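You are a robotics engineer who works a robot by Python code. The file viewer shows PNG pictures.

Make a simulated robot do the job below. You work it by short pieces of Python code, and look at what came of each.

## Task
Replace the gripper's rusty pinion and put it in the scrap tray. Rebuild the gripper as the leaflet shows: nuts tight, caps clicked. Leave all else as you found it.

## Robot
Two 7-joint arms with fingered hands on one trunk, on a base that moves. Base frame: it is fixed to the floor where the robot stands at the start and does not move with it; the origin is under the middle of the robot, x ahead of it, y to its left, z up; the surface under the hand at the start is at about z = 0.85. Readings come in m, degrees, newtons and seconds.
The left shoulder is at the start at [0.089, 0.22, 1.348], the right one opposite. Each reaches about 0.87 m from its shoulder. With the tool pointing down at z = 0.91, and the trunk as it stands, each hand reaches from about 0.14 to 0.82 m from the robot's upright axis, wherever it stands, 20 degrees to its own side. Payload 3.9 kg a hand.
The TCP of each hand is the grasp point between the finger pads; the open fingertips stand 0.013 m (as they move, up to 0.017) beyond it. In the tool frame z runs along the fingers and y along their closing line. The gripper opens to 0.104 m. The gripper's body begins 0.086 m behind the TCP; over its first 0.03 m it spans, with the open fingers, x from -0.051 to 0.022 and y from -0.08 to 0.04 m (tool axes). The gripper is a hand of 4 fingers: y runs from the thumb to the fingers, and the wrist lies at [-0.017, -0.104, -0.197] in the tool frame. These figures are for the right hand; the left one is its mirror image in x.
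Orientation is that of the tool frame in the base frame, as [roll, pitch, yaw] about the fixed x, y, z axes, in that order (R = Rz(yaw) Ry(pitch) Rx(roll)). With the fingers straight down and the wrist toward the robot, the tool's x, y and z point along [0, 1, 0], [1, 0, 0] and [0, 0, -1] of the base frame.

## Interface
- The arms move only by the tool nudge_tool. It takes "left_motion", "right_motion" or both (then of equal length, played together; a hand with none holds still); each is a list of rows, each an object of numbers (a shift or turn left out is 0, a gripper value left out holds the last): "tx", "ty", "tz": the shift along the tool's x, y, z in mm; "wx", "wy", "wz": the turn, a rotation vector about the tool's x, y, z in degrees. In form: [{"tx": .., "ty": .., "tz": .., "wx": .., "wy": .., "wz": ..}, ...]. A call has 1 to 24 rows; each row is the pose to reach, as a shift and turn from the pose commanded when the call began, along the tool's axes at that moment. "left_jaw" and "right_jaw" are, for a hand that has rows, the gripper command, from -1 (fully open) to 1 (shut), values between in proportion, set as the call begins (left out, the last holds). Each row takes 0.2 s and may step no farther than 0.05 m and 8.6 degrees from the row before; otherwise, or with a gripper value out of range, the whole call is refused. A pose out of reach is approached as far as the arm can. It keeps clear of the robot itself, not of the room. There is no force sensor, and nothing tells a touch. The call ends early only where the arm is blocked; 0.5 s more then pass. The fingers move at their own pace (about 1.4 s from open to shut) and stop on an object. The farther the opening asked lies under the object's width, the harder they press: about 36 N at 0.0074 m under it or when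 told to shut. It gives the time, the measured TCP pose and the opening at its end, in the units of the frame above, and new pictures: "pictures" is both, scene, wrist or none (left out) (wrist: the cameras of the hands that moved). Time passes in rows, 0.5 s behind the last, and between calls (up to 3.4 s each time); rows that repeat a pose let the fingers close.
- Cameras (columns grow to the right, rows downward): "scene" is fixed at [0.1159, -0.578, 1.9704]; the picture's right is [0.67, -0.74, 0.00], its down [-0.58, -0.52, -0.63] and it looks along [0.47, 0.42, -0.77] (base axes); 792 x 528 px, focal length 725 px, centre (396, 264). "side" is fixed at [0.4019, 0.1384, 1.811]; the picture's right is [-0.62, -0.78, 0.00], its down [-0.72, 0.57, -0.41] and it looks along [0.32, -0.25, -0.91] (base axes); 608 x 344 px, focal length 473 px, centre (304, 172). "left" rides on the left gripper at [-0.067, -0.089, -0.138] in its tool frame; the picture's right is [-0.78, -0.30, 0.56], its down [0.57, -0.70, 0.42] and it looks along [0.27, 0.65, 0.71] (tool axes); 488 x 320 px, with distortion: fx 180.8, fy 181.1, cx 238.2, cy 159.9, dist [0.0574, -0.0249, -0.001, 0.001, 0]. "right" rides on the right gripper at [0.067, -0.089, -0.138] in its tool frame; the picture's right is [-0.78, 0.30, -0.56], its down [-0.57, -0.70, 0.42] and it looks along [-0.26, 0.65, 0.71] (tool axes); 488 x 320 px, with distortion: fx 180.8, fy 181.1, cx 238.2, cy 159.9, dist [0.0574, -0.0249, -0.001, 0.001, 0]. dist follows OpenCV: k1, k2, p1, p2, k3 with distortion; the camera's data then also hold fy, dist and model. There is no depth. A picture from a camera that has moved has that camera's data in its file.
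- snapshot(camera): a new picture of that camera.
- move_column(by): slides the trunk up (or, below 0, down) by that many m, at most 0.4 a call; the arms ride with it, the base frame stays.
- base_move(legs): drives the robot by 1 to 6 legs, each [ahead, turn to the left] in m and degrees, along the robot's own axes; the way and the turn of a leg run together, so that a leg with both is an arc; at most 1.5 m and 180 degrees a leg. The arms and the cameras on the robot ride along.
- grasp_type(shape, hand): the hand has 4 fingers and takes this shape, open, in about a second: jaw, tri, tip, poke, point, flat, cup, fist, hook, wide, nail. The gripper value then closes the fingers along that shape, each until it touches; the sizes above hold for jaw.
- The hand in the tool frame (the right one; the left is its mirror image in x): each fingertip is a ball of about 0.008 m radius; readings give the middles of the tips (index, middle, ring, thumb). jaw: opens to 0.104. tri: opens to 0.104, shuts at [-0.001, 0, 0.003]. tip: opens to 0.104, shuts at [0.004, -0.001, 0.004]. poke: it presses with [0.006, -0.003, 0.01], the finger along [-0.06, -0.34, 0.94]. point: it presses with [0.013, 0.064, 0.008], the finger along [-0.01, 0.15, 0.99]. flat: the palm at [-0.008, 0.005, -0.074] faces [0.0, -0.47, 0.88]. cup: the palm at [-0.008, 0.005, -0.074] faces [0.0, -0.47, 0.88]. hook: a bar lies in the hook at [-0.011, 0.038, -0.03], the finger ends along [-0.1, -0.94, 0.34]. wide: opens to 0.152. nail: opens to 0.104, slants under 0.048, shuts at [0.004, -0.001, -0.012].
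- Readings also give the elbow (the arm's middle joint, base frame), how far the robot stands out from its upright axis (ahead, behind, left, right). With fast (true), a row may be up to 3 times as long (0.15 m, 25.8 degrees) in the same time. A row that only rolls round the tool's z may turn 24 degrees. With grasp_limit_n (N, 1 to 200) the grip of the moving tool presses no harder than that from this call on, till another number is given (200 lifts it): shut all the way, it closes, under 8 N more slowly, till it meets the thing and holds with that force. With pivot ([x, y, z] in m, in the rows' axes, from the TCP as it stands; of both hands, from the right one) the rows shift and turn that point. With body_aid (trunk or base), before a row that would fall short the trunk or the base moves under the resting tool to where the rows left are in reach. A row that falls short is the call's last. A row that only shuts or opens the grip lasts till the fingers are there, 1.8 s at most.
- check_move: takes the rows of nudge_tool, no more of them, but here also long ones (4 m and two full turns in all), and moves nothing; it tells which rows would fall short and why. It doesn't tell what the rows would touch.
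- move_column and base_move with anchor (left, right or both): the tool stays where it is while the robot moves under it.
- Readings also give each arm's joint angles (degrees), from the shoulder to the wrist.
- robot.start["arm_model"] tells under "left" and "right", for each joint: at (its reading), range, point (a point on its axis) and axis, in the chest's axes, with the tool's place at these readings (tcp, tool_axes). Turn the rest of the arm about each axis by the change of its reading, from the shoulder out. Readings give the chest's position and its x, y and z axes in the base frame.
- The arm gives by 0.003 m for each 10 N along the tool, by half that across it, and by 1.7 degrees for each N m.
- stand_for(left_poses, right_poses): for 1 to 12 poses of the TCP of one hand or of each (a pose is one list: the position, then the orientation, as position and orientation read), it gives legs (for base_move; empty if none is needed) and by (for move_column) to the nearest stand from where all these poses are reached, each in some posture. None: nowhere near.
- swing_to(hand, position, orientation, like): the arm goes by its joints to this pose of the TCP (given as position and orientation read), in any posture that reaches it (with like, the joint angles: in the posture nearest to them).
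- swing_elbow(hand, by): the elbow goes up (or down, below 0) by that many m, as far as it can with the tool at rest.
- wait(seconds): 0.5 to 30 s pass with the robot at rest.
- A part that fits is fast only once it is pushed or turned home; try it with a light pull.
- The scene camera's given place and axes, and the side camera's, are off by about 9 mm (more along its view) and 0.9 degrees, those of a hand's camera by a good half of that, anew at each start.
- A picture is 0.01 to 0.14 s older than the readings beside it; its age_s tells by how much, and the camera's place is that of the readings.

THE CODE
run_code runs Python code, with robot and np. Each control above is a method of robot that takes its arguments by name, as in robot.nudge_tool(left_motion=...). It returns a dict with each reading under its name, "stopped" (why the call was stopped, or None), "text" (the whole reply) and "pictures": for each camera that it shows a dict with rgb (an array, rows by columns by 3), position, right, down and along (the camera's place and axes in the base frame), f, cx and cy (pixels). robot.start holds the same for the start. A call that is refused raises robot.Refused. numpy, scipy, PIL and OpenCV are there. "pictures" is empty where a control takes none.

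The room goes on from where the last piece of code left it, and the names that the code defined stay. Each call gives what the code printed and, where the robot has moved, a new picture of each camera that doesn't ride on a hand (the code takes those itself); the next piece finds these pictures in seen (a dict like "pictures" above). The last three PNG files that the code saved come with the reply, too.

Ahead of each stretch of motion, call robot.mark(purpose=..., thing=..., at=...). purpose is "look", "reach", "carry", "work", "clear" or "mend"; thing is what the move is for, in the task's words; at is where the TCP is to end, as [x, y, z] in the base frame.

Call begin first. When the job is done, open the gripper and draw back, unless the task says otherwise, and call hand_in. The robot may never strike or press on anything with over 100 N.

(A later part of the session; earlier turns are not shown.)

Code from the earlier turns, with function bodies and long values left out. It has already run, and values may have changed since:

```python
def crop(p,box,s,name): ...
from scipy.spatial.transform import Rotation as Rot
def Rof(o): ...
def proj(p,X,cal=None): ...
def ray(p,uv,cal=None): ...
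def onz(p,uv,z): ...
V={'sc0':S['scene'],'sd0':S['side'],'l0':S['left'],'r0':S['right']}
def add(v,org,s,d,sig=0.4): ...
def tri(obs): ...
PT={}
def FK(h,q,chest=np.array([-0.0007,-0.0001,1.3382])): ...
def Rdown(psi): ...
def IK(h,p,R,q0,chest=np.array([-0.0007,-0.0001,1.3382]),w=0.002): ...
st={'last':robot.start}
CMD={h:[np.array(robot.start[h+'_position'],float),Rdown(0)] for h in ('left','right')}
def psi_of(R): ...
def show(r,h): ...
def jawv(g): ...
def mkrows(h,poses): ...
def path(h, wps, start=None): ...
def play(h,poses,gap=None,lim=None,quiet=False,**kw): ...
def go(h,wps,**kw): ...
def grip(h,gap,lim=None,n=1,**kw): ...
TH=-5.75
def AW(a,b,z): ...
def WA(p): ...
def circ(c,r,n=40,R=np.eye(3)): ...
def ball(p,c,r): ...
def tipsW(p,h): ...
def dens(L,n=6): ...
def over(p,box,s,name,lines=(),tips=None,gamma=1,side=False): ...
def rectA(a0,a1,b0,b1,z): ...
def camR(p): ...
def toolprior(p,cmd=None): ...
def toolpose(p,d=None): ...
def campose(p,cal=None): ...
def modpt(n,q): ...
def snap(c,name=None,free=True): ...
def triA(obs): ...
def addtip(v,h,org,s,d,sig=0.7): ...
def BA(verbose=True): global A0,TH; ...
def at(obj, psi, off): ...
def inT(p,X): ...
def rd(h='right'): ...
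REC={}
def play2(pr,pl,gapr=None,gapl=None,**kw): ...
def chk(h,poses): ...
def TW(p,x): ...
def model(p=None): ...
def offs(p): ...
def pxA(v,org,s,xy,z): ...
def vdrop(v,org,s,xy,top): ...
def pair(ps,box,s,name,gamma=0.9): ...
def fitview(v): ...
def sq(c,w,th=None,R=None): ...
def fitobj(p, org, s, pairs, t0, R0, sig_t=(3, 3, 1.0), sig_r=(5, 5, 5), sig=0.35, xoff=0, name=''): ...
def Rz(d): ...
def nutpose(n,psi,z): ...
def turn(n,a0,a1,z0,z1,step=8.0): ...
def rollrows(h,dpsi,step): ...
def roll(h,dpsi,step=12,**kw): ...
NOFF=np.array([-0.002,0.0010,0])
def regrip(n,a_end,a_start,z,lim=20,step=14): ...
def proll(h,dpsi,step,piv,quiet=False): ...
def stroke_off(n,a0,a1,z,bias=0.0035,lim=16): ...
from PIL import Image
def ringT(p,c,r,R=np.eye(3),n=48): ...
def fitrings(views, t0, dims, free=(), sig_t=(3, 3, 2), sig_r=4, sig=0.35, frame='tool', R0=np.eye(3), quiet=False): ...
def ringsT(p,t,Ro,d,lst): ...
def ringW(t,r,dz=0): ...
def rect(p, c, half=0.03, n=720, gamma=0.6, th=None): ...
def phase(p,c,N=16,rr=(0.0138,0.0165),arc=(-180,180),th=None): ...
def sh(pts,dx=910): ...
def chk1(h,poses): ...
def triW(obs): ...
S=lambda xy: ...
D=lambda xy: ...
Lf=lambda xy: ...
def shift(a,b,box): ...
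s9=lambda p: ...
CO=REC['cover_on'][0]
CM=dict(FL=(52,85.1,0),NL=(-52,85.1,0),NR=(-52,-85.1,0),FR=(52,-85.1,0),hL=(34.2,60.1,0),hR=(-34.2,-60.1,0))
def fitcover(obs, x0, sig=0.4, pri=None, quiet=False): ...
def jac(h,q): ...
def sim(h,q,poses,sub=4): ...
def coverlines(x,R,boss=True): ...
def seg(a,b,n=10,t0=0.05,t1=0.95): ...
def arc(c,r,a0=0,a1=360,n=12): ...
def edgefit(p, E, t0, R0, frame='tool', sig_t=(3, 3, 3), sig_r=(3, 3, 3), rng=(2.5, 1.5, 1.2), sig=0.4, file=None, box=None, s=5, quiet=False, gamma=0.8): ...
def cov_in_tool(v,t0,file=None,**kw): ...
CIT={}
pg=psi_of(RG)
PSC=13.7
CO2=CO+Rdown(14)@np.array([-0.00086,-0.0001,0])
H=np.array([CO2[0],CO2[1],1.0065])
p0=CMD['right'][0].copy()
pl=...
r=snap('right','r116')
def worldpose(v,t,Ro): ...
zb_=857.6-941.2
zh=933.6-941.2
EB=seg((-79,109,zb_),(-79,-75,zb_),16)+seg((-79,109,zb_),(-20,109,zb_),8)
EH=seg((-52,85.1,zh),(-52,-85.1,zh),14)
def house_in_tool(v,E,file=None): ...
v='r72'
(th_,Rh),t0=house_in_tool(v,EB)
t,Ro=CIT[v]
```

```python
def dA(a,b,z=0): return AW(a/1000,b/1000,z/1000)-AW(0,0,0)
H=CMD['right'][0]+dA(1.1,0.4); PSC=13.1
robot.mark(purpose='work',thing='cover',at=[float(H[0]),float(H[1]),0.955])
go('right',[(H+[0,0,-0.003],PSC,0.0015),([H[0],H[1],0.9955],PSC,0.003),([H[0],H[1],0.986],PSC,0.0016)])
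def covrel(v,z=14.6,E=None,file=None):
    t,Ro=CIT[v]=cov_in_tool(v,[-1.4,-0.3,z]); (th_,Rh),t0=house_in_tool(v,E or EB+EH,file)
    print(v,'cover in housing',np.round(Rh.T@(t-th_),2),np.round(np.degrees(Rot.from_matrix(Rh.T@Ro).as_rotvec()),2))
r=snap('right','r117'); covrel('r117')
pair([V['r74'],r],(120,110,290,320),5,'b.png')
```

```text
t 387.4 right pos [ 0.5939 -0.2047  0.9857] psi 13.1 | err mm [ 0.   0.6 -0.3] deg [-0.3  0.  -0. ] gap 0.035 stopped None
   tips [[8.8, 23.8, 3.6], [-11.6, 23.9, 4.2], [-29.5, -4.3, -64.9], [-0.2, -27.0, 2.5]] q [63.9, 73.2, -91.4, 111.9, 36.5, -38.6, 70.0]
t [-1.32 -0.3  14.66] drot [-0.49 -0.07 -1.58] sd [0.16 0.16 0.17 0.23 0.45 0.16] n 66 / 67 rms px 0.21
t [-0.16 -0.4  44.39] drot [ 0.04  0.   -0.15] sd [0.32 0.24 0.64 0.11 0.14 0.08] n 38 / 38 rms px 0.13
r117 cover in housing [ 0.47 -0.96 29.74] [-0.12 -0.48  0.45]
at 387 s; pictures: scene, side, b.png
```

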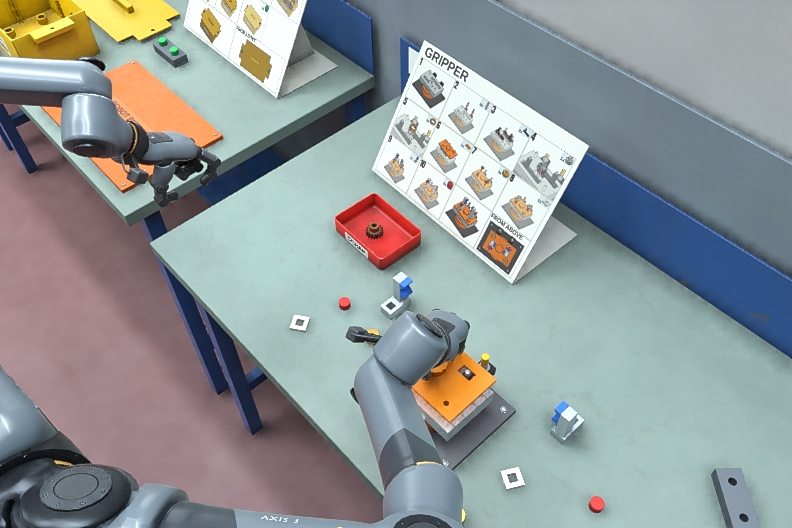

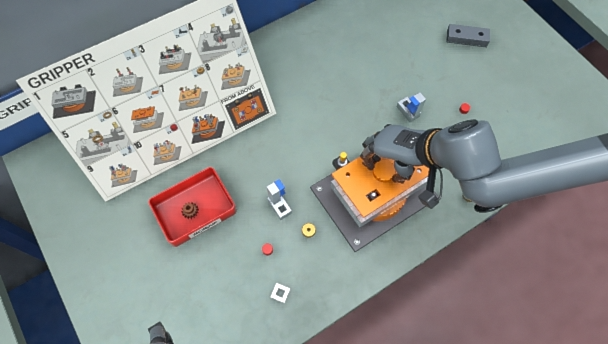

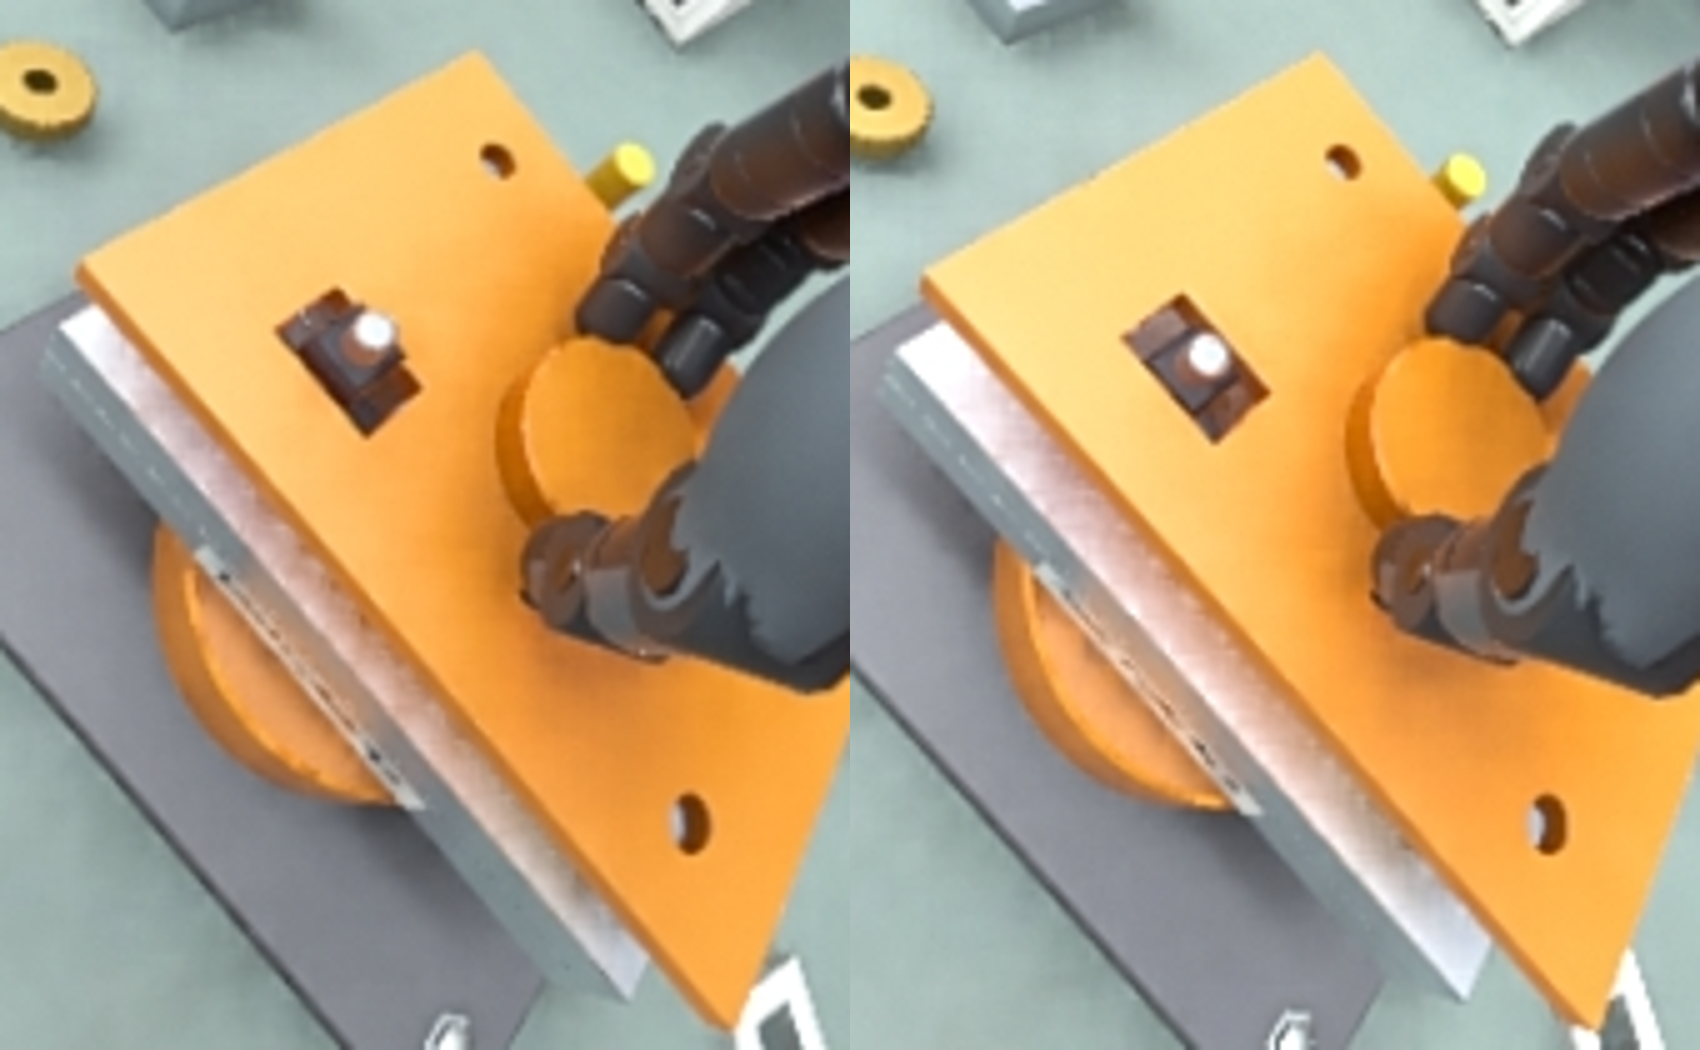

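```python
H=CMD['right'][0]+dA(-0.55,-0.3)
go('right',[([H[0],H[1],0.9825],PSC,0.0018),([H[0],H[1],0.9745],PSC,0.0012)])
r=snap('right','r118'); covrel('r118')
pair([V['r73'],r],(120,110,290,320),5,'b.png')
```

```text
t 389.5 right pos [ 0.5934 -0.2045  0.9747] psi 13.0 | err mm [0.1 1.1 0.2] deg [-0.3  0.  -0.1] gap 0.035 stopped None
   tips [[8.8, 23.8, 3.6], [-11.6, 23.9, 4.2], [-29.5, -4.3, -64.9], [-0.2, -27.0, 2.5]] q [62.4, 72.3, -91.3, 110.8, 34.7, -38.0, 70.8]
t [-1.36 -0.3  14.81] drot [-0.41  0.28 -1.7 ] sd [0.15 0.16 0.16 0.22 0.46 0.17] n 66 / 67 rms px 0.15
t [ 0.1   0.18 33.1 ] drot [ 0.02 -0.   -0.09] sd [0.32 0.25 0.62 0.11 0.14 0.08] n 38 / 38 rms px 0.14
r118 cover in housing [ 0.01 -1.47 18.29] [ 0.18 -0.29  0.57]
at 390 s; pictures: scene, side, b.png
```

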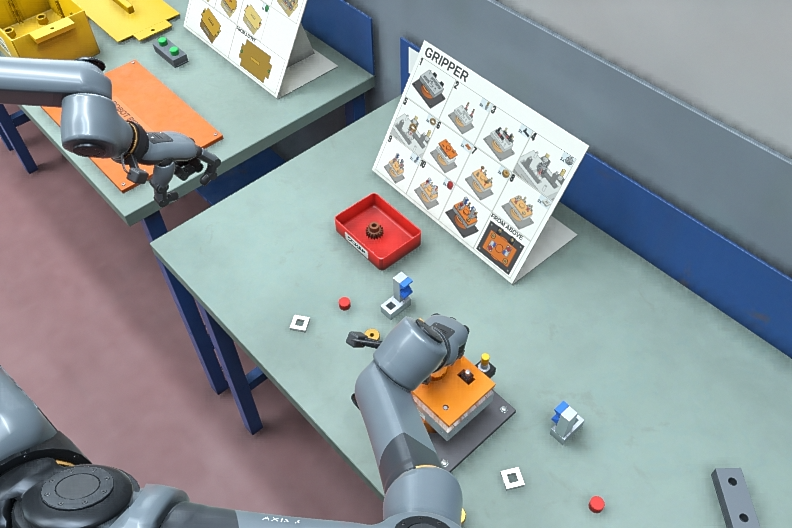

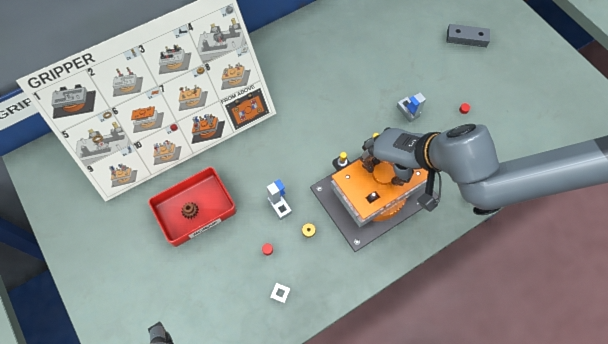

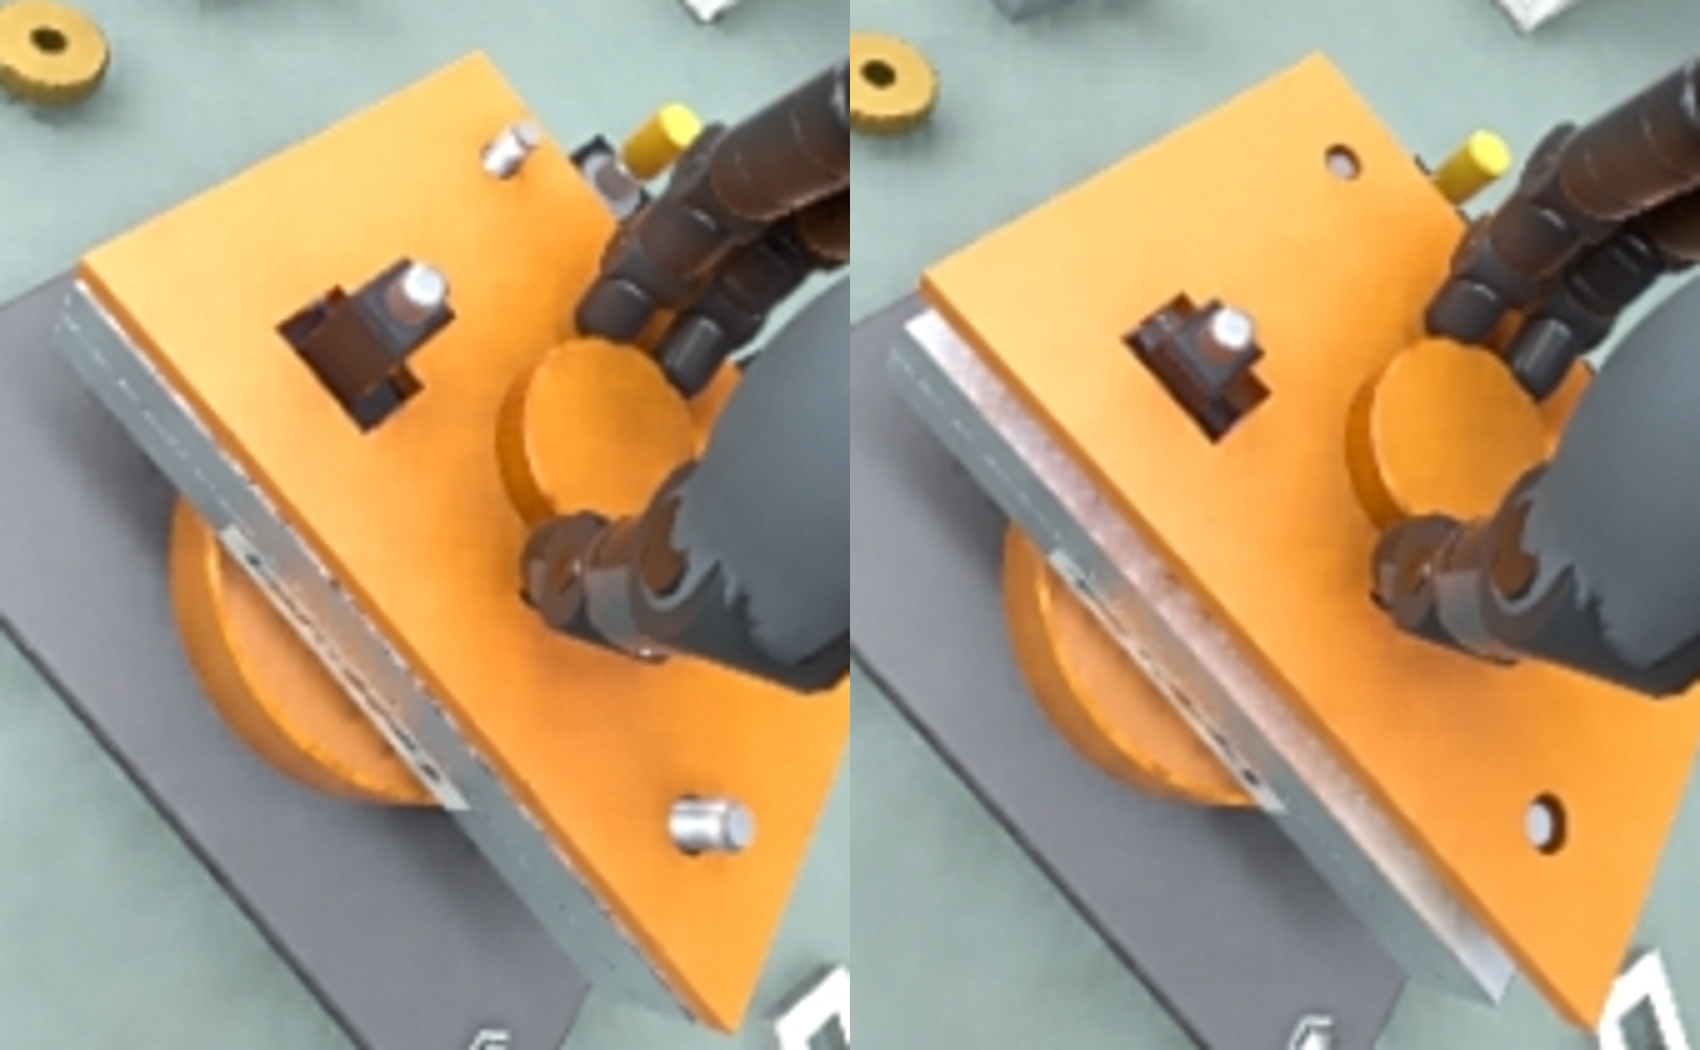

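```python
go('right',[([H[0],H[1],0.9535],PSC,0.0022)])
r=snap('right','r119'); covrel('r119',14.2,EB)
pair([V['r72'],r],(120,110,290,320),5,'b.png')
```

```text
t 391.7 right pos [ 0.5931 -0.2054  0.9554] psi 13.0 | err mm [-0.2  0.2  1.9] deg [-0.3 -0.3 -0.1] gap 0.035 stopped None
   tips [[8.8, 23.8, 3.6], [-11.6, 23.9, 4.2], [-29.5, -4.3, -64.9], [-0.2, -27.0, 2.5]] q [60.3, 70.1, -91.8, 108.1, 31.1, -36.7, 72.8]
t [-2.06 -1.32 13.99] drot [ 0.61  2.34 -2.27] sd [0.16 0.24 0.21 0.27 0.56 0.19] n 63 / 67 rms px 0.33
t [-0.77  0.13 14.29] drot [ 0.01  0.01 -0.11] sd [0.37 0.27 0.69 0.15 0.15 0.1 ] n 24 / 24 rms px 0.14
r119 cover in housing [-0.96 -1.69  0.31] [1.79 1.17 1.14]
at 392 s; pictures: scene, side, b.png
```

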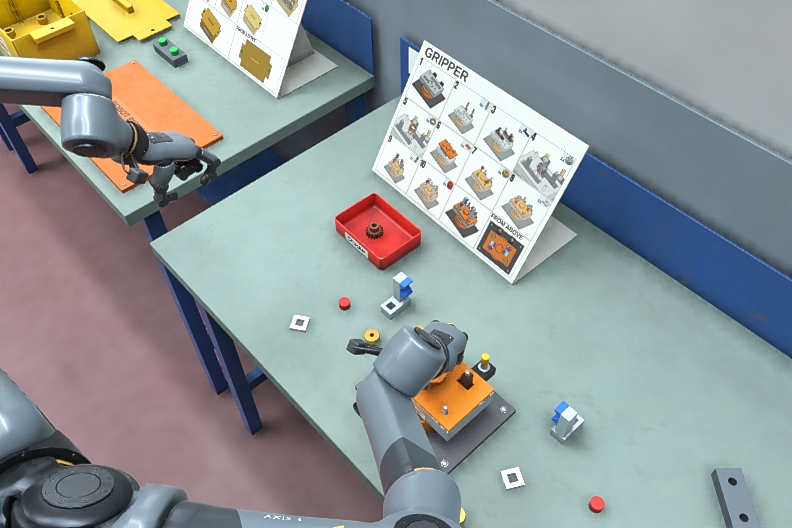

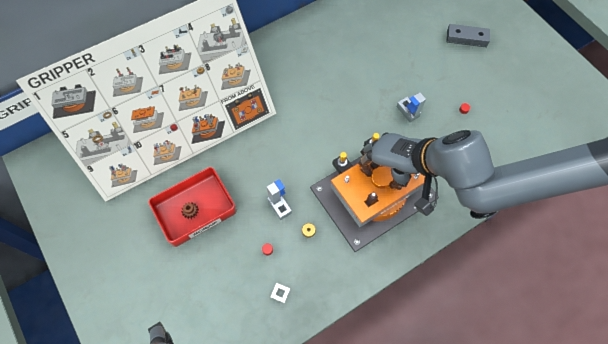

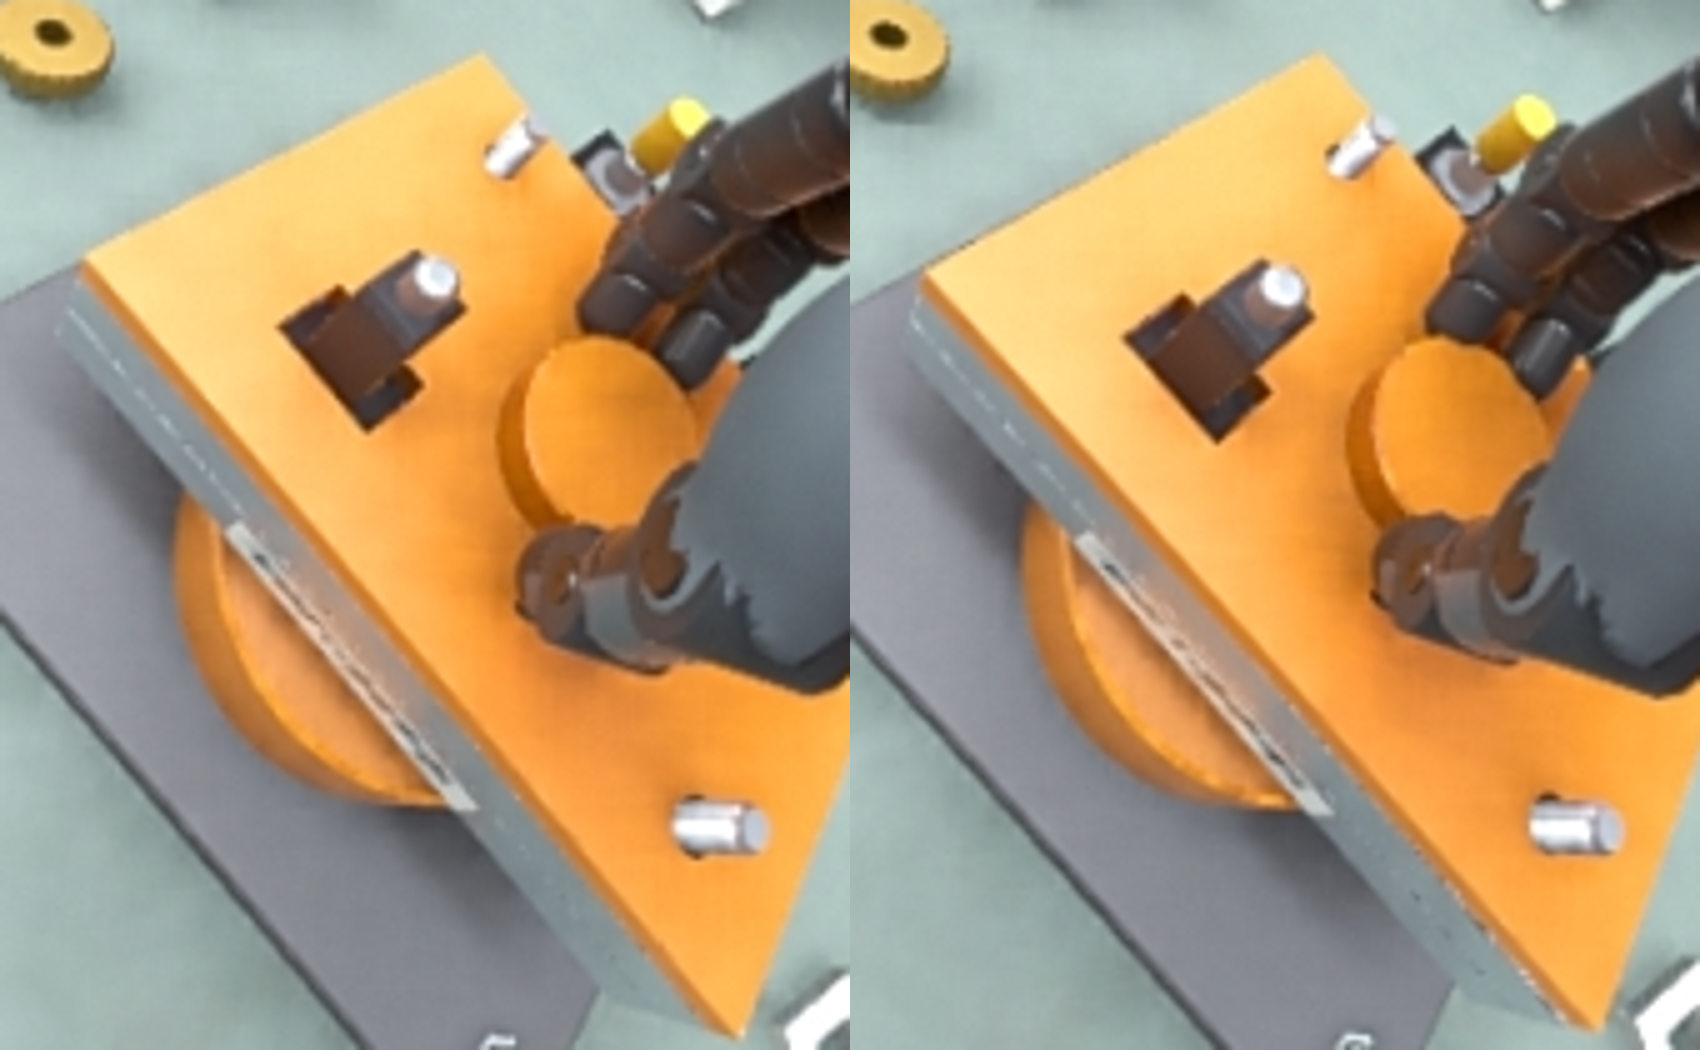

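```python
print(REC['nutL_tab'][0],psi_of(REC['nutL_tab'][1]),REC['nutR_tab'][0],psi_of(REC['nutR_tab'][1]),PT['nutLt'],NOFF)
robot.mark(purpose='clear',thing='cover',at=[float(H[0]),float(H[1]),1.01])
play('right',[(np.array([H[0],H[1],0.9555]),Rdown(PSC))]*4,gap=0.050,quiet=True)
go('right',[([H[0],H[1],0.975],PSC,0.007),([H[0],H[1]+0.004,1.005],PSC,0.016)],quiet=True)
r=snap('right','r120')
GN=at([PT['nutLt'][0],PT['nutLt'][1],0.8675],15,NOFF); print(GN)
robot.mark(purpose='reach',thing='left nut',at=[float(x) for x in GN])
pl=path('right',[([0.605,-0.13,1.015],14,0.03),(GN+[-0.002,-0.004,0.12],15,0.035),(GN+[0,0,0.06],15,0.03),(GN+[0,0,0.024],15,0.012)])
print(len(pl),chk1('right',pl))
play('right',pl,gap=0.039)
r=snap('right','r121')
Image.fromarray(V['r120']['rgb']).resize((1464,960),Image.LANCZOS).save('a.png')
c=np.array(PT['nutLt']); c[2]=0.866
over(r,(200,150,290,240),10,'b.png',[circ(c,0.014),circ(c,0.004),circ(c-[0,0,0.0165],0.014)],tips='right',side=True)
Image.fromarray(r['rgb']).resize((1464,960),Image.LANCZOS).save('c.png')
```

```text
[ 0.618  -0.04    0.8675] 14.999999999999998 [ 0.465  -0.36    0.8673] 85.0 [ 0.6184 -0.043   0.8663] [-0.002  0.001  0.   ]
[ 0.6169 -0.0413  0.8675]
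12 every row is in reach
t 397.5 right pos [ 0.6159 -0.042   0.8925] psi 15.0 | err mm [-1.  -0.7  1. ] deg [ 0.1 -0.2  0. ] gap 0.0388 stopped None
   tips [[9.0, 27.3, 4.8], [-10.9, 28.6, 4.7], [-30.0, -6.6, -54.2], [0.1, -28.1, 1.1]] q [61.1, 40.1, -93.2, 88.2, 26.5, -43.5, 80.1]
at 398 s; pictures: scene, side, a.png, b.png, c.png
```

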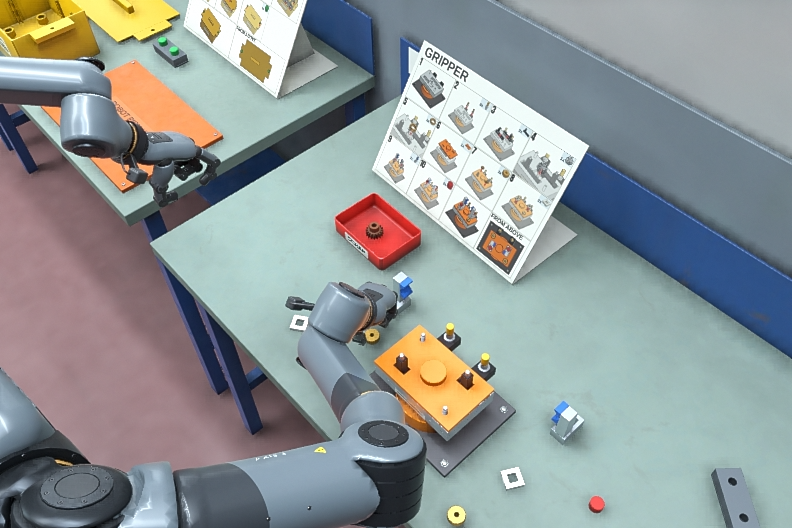

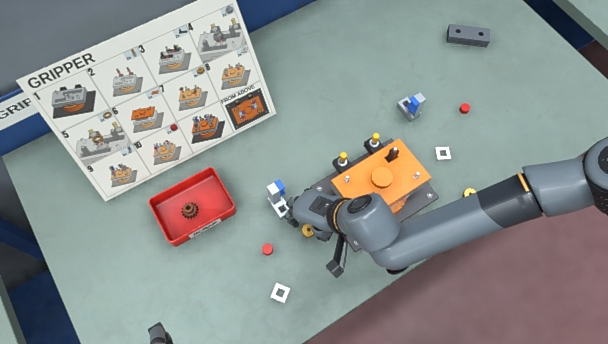

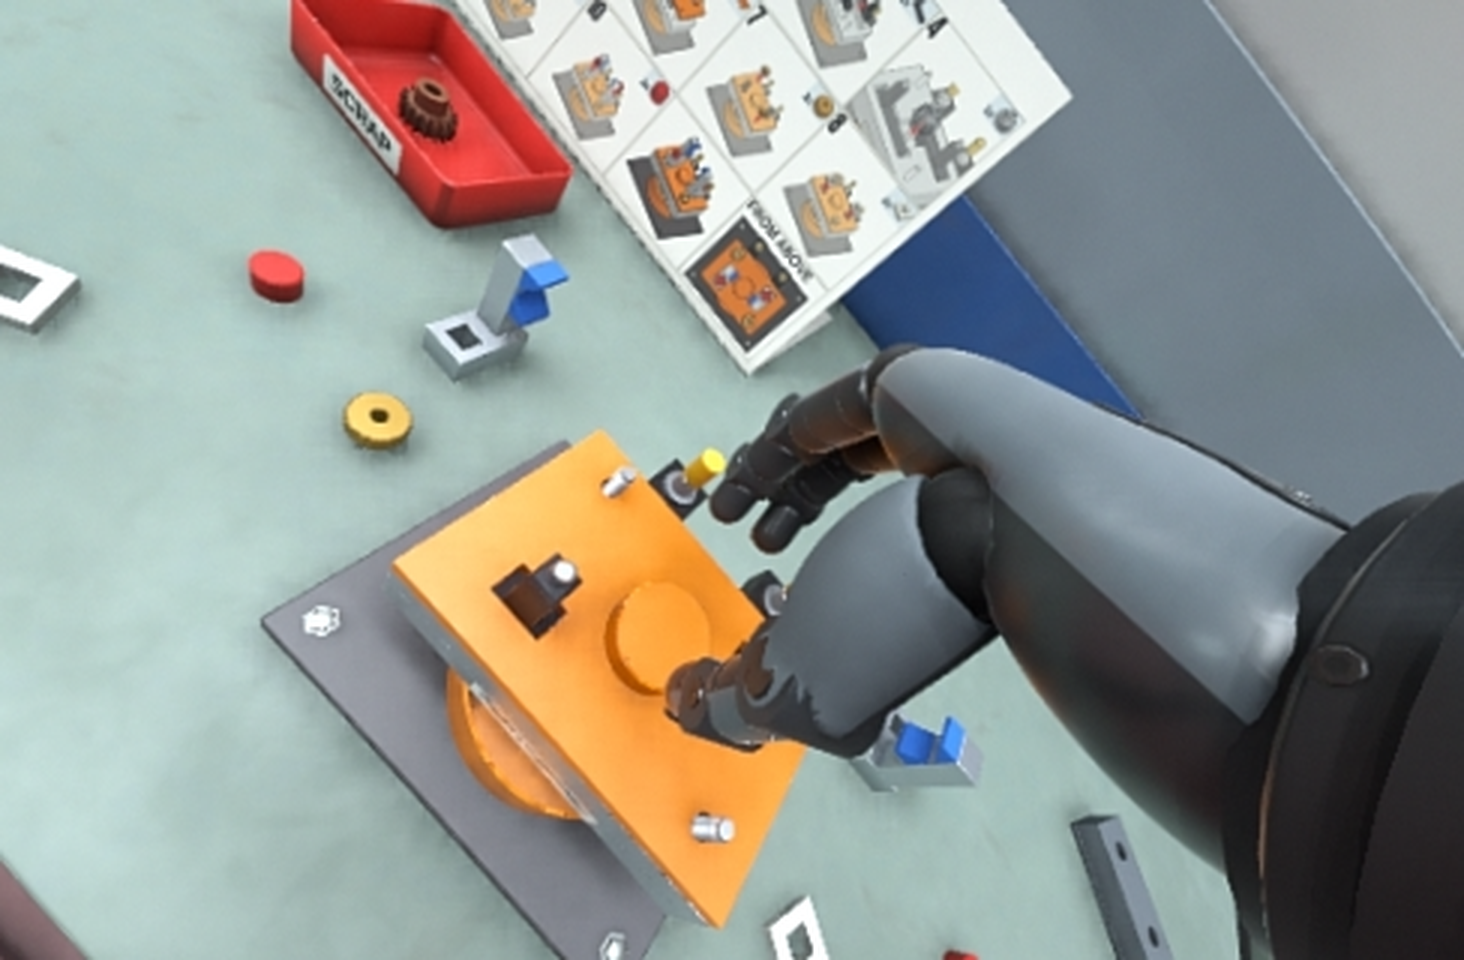

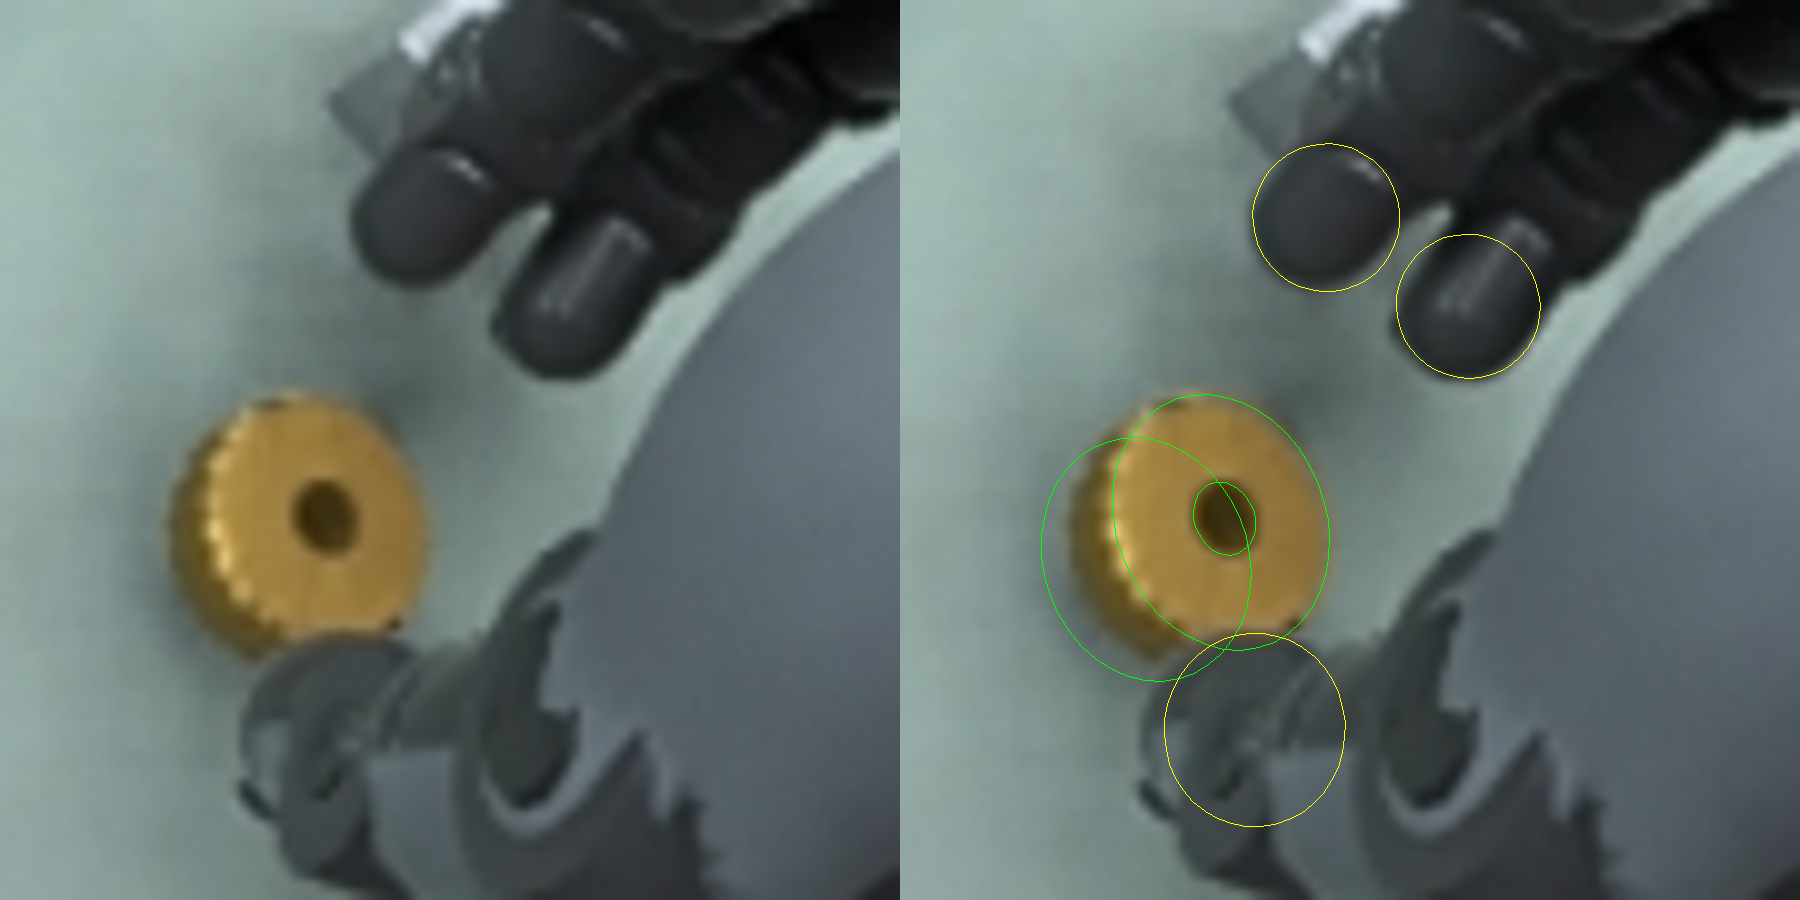

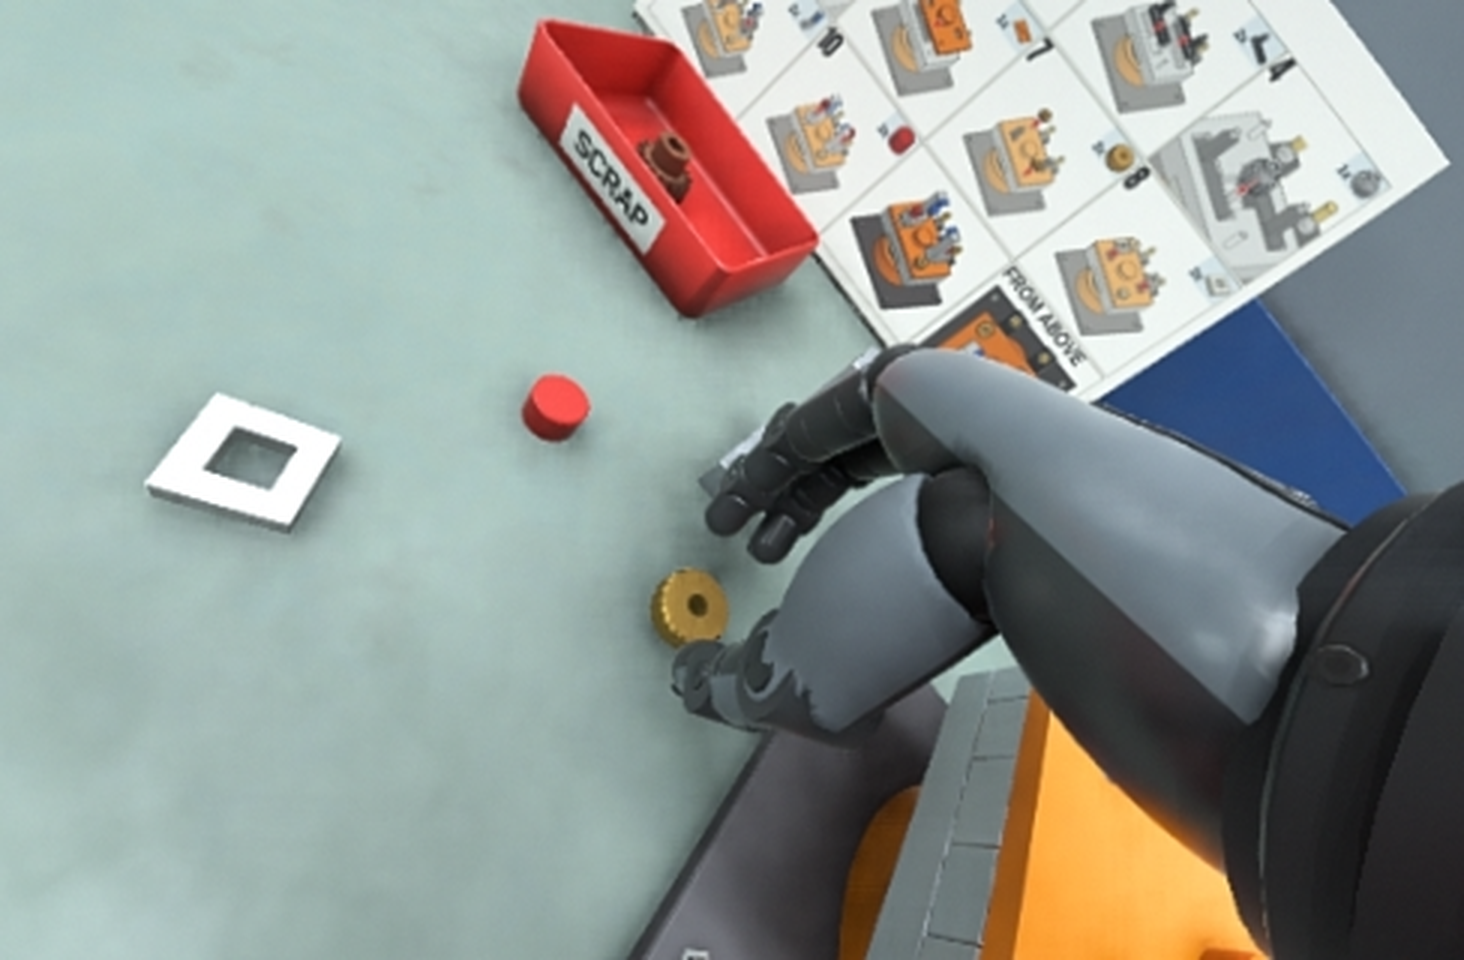

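```python
r=V['r121']; c=onz(r,np.array([200,150])+np.array([325,517])/10,0.8663); print(inT(r,c), offs(r)*1000)
p0,R0=CMD['right']; e=inT(r,c)/1000-np.array([-0.0015,0.0006,0]); GN=p0+R0@np.array([e[0],e[1],0]); GN[2]=0.8655; print(GN)
go('right',[(GN+[0,0,0.006],15,0.007),(GN,15,0.003)],quiet=True)
r=snap('right','r122')
grip('right',0,lim=10,n=5)
robot.mark(purpose='carry',thing='left nut',at=[float(x) for x in nutpose('nutL',100,0.9625)[0]])
go('right',[(GN+[0,0,0.008],15,0.004),(GN+[0,0,0.03],15,0.011)])
r=snap('right','r123')
pair([V['r122'],V['r123']],(205,160,280,235),12,'a.png')
pair([V['r63'],V['r68']],(205,160,280,235),12,'b.png')
```

```text
[-2.2  2.2 25.8] [-1.3374 -0.0198  0.5925]
[ 0.6186 -0.0416  0.8655]
t 400.9 right pos [ 0.6179 -0.0405  0.8651] psi 15.0 | err mm [-0.7  1.1 -0.4] deg [ 0.1 -0.2  0. ] gap 0.0217 stopped None
   tips [[7.6, 16.0, 3.2], [-10.8, 17.8, 4.2], [-30.6, -6.0, -61.3], [0.0, -21.9, 2.8]] q [59.8, 37.3, -94.7, 83.3, 24.6, -40.8, 81.4]
t 402.2 right pos [ 0.6178 -0.0409  0.8963] psi 15.0 | err mm [-0.8  0.7  0.8] deg [ 0.1 -0.2  0. ] gap 0.0213 stopped None
   tips [[7.6, 16.0, 3.2], [-10.2, 17.0, 4.2], [-29.9, -3.4, -64.3], [0.0, -21.9, 2.8]] q [62.0, 40.4, -93.4, 88.7, 27.3, -43.7, 80.0]
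at 402 s; pictures: scene, side, a.png, b.png
```

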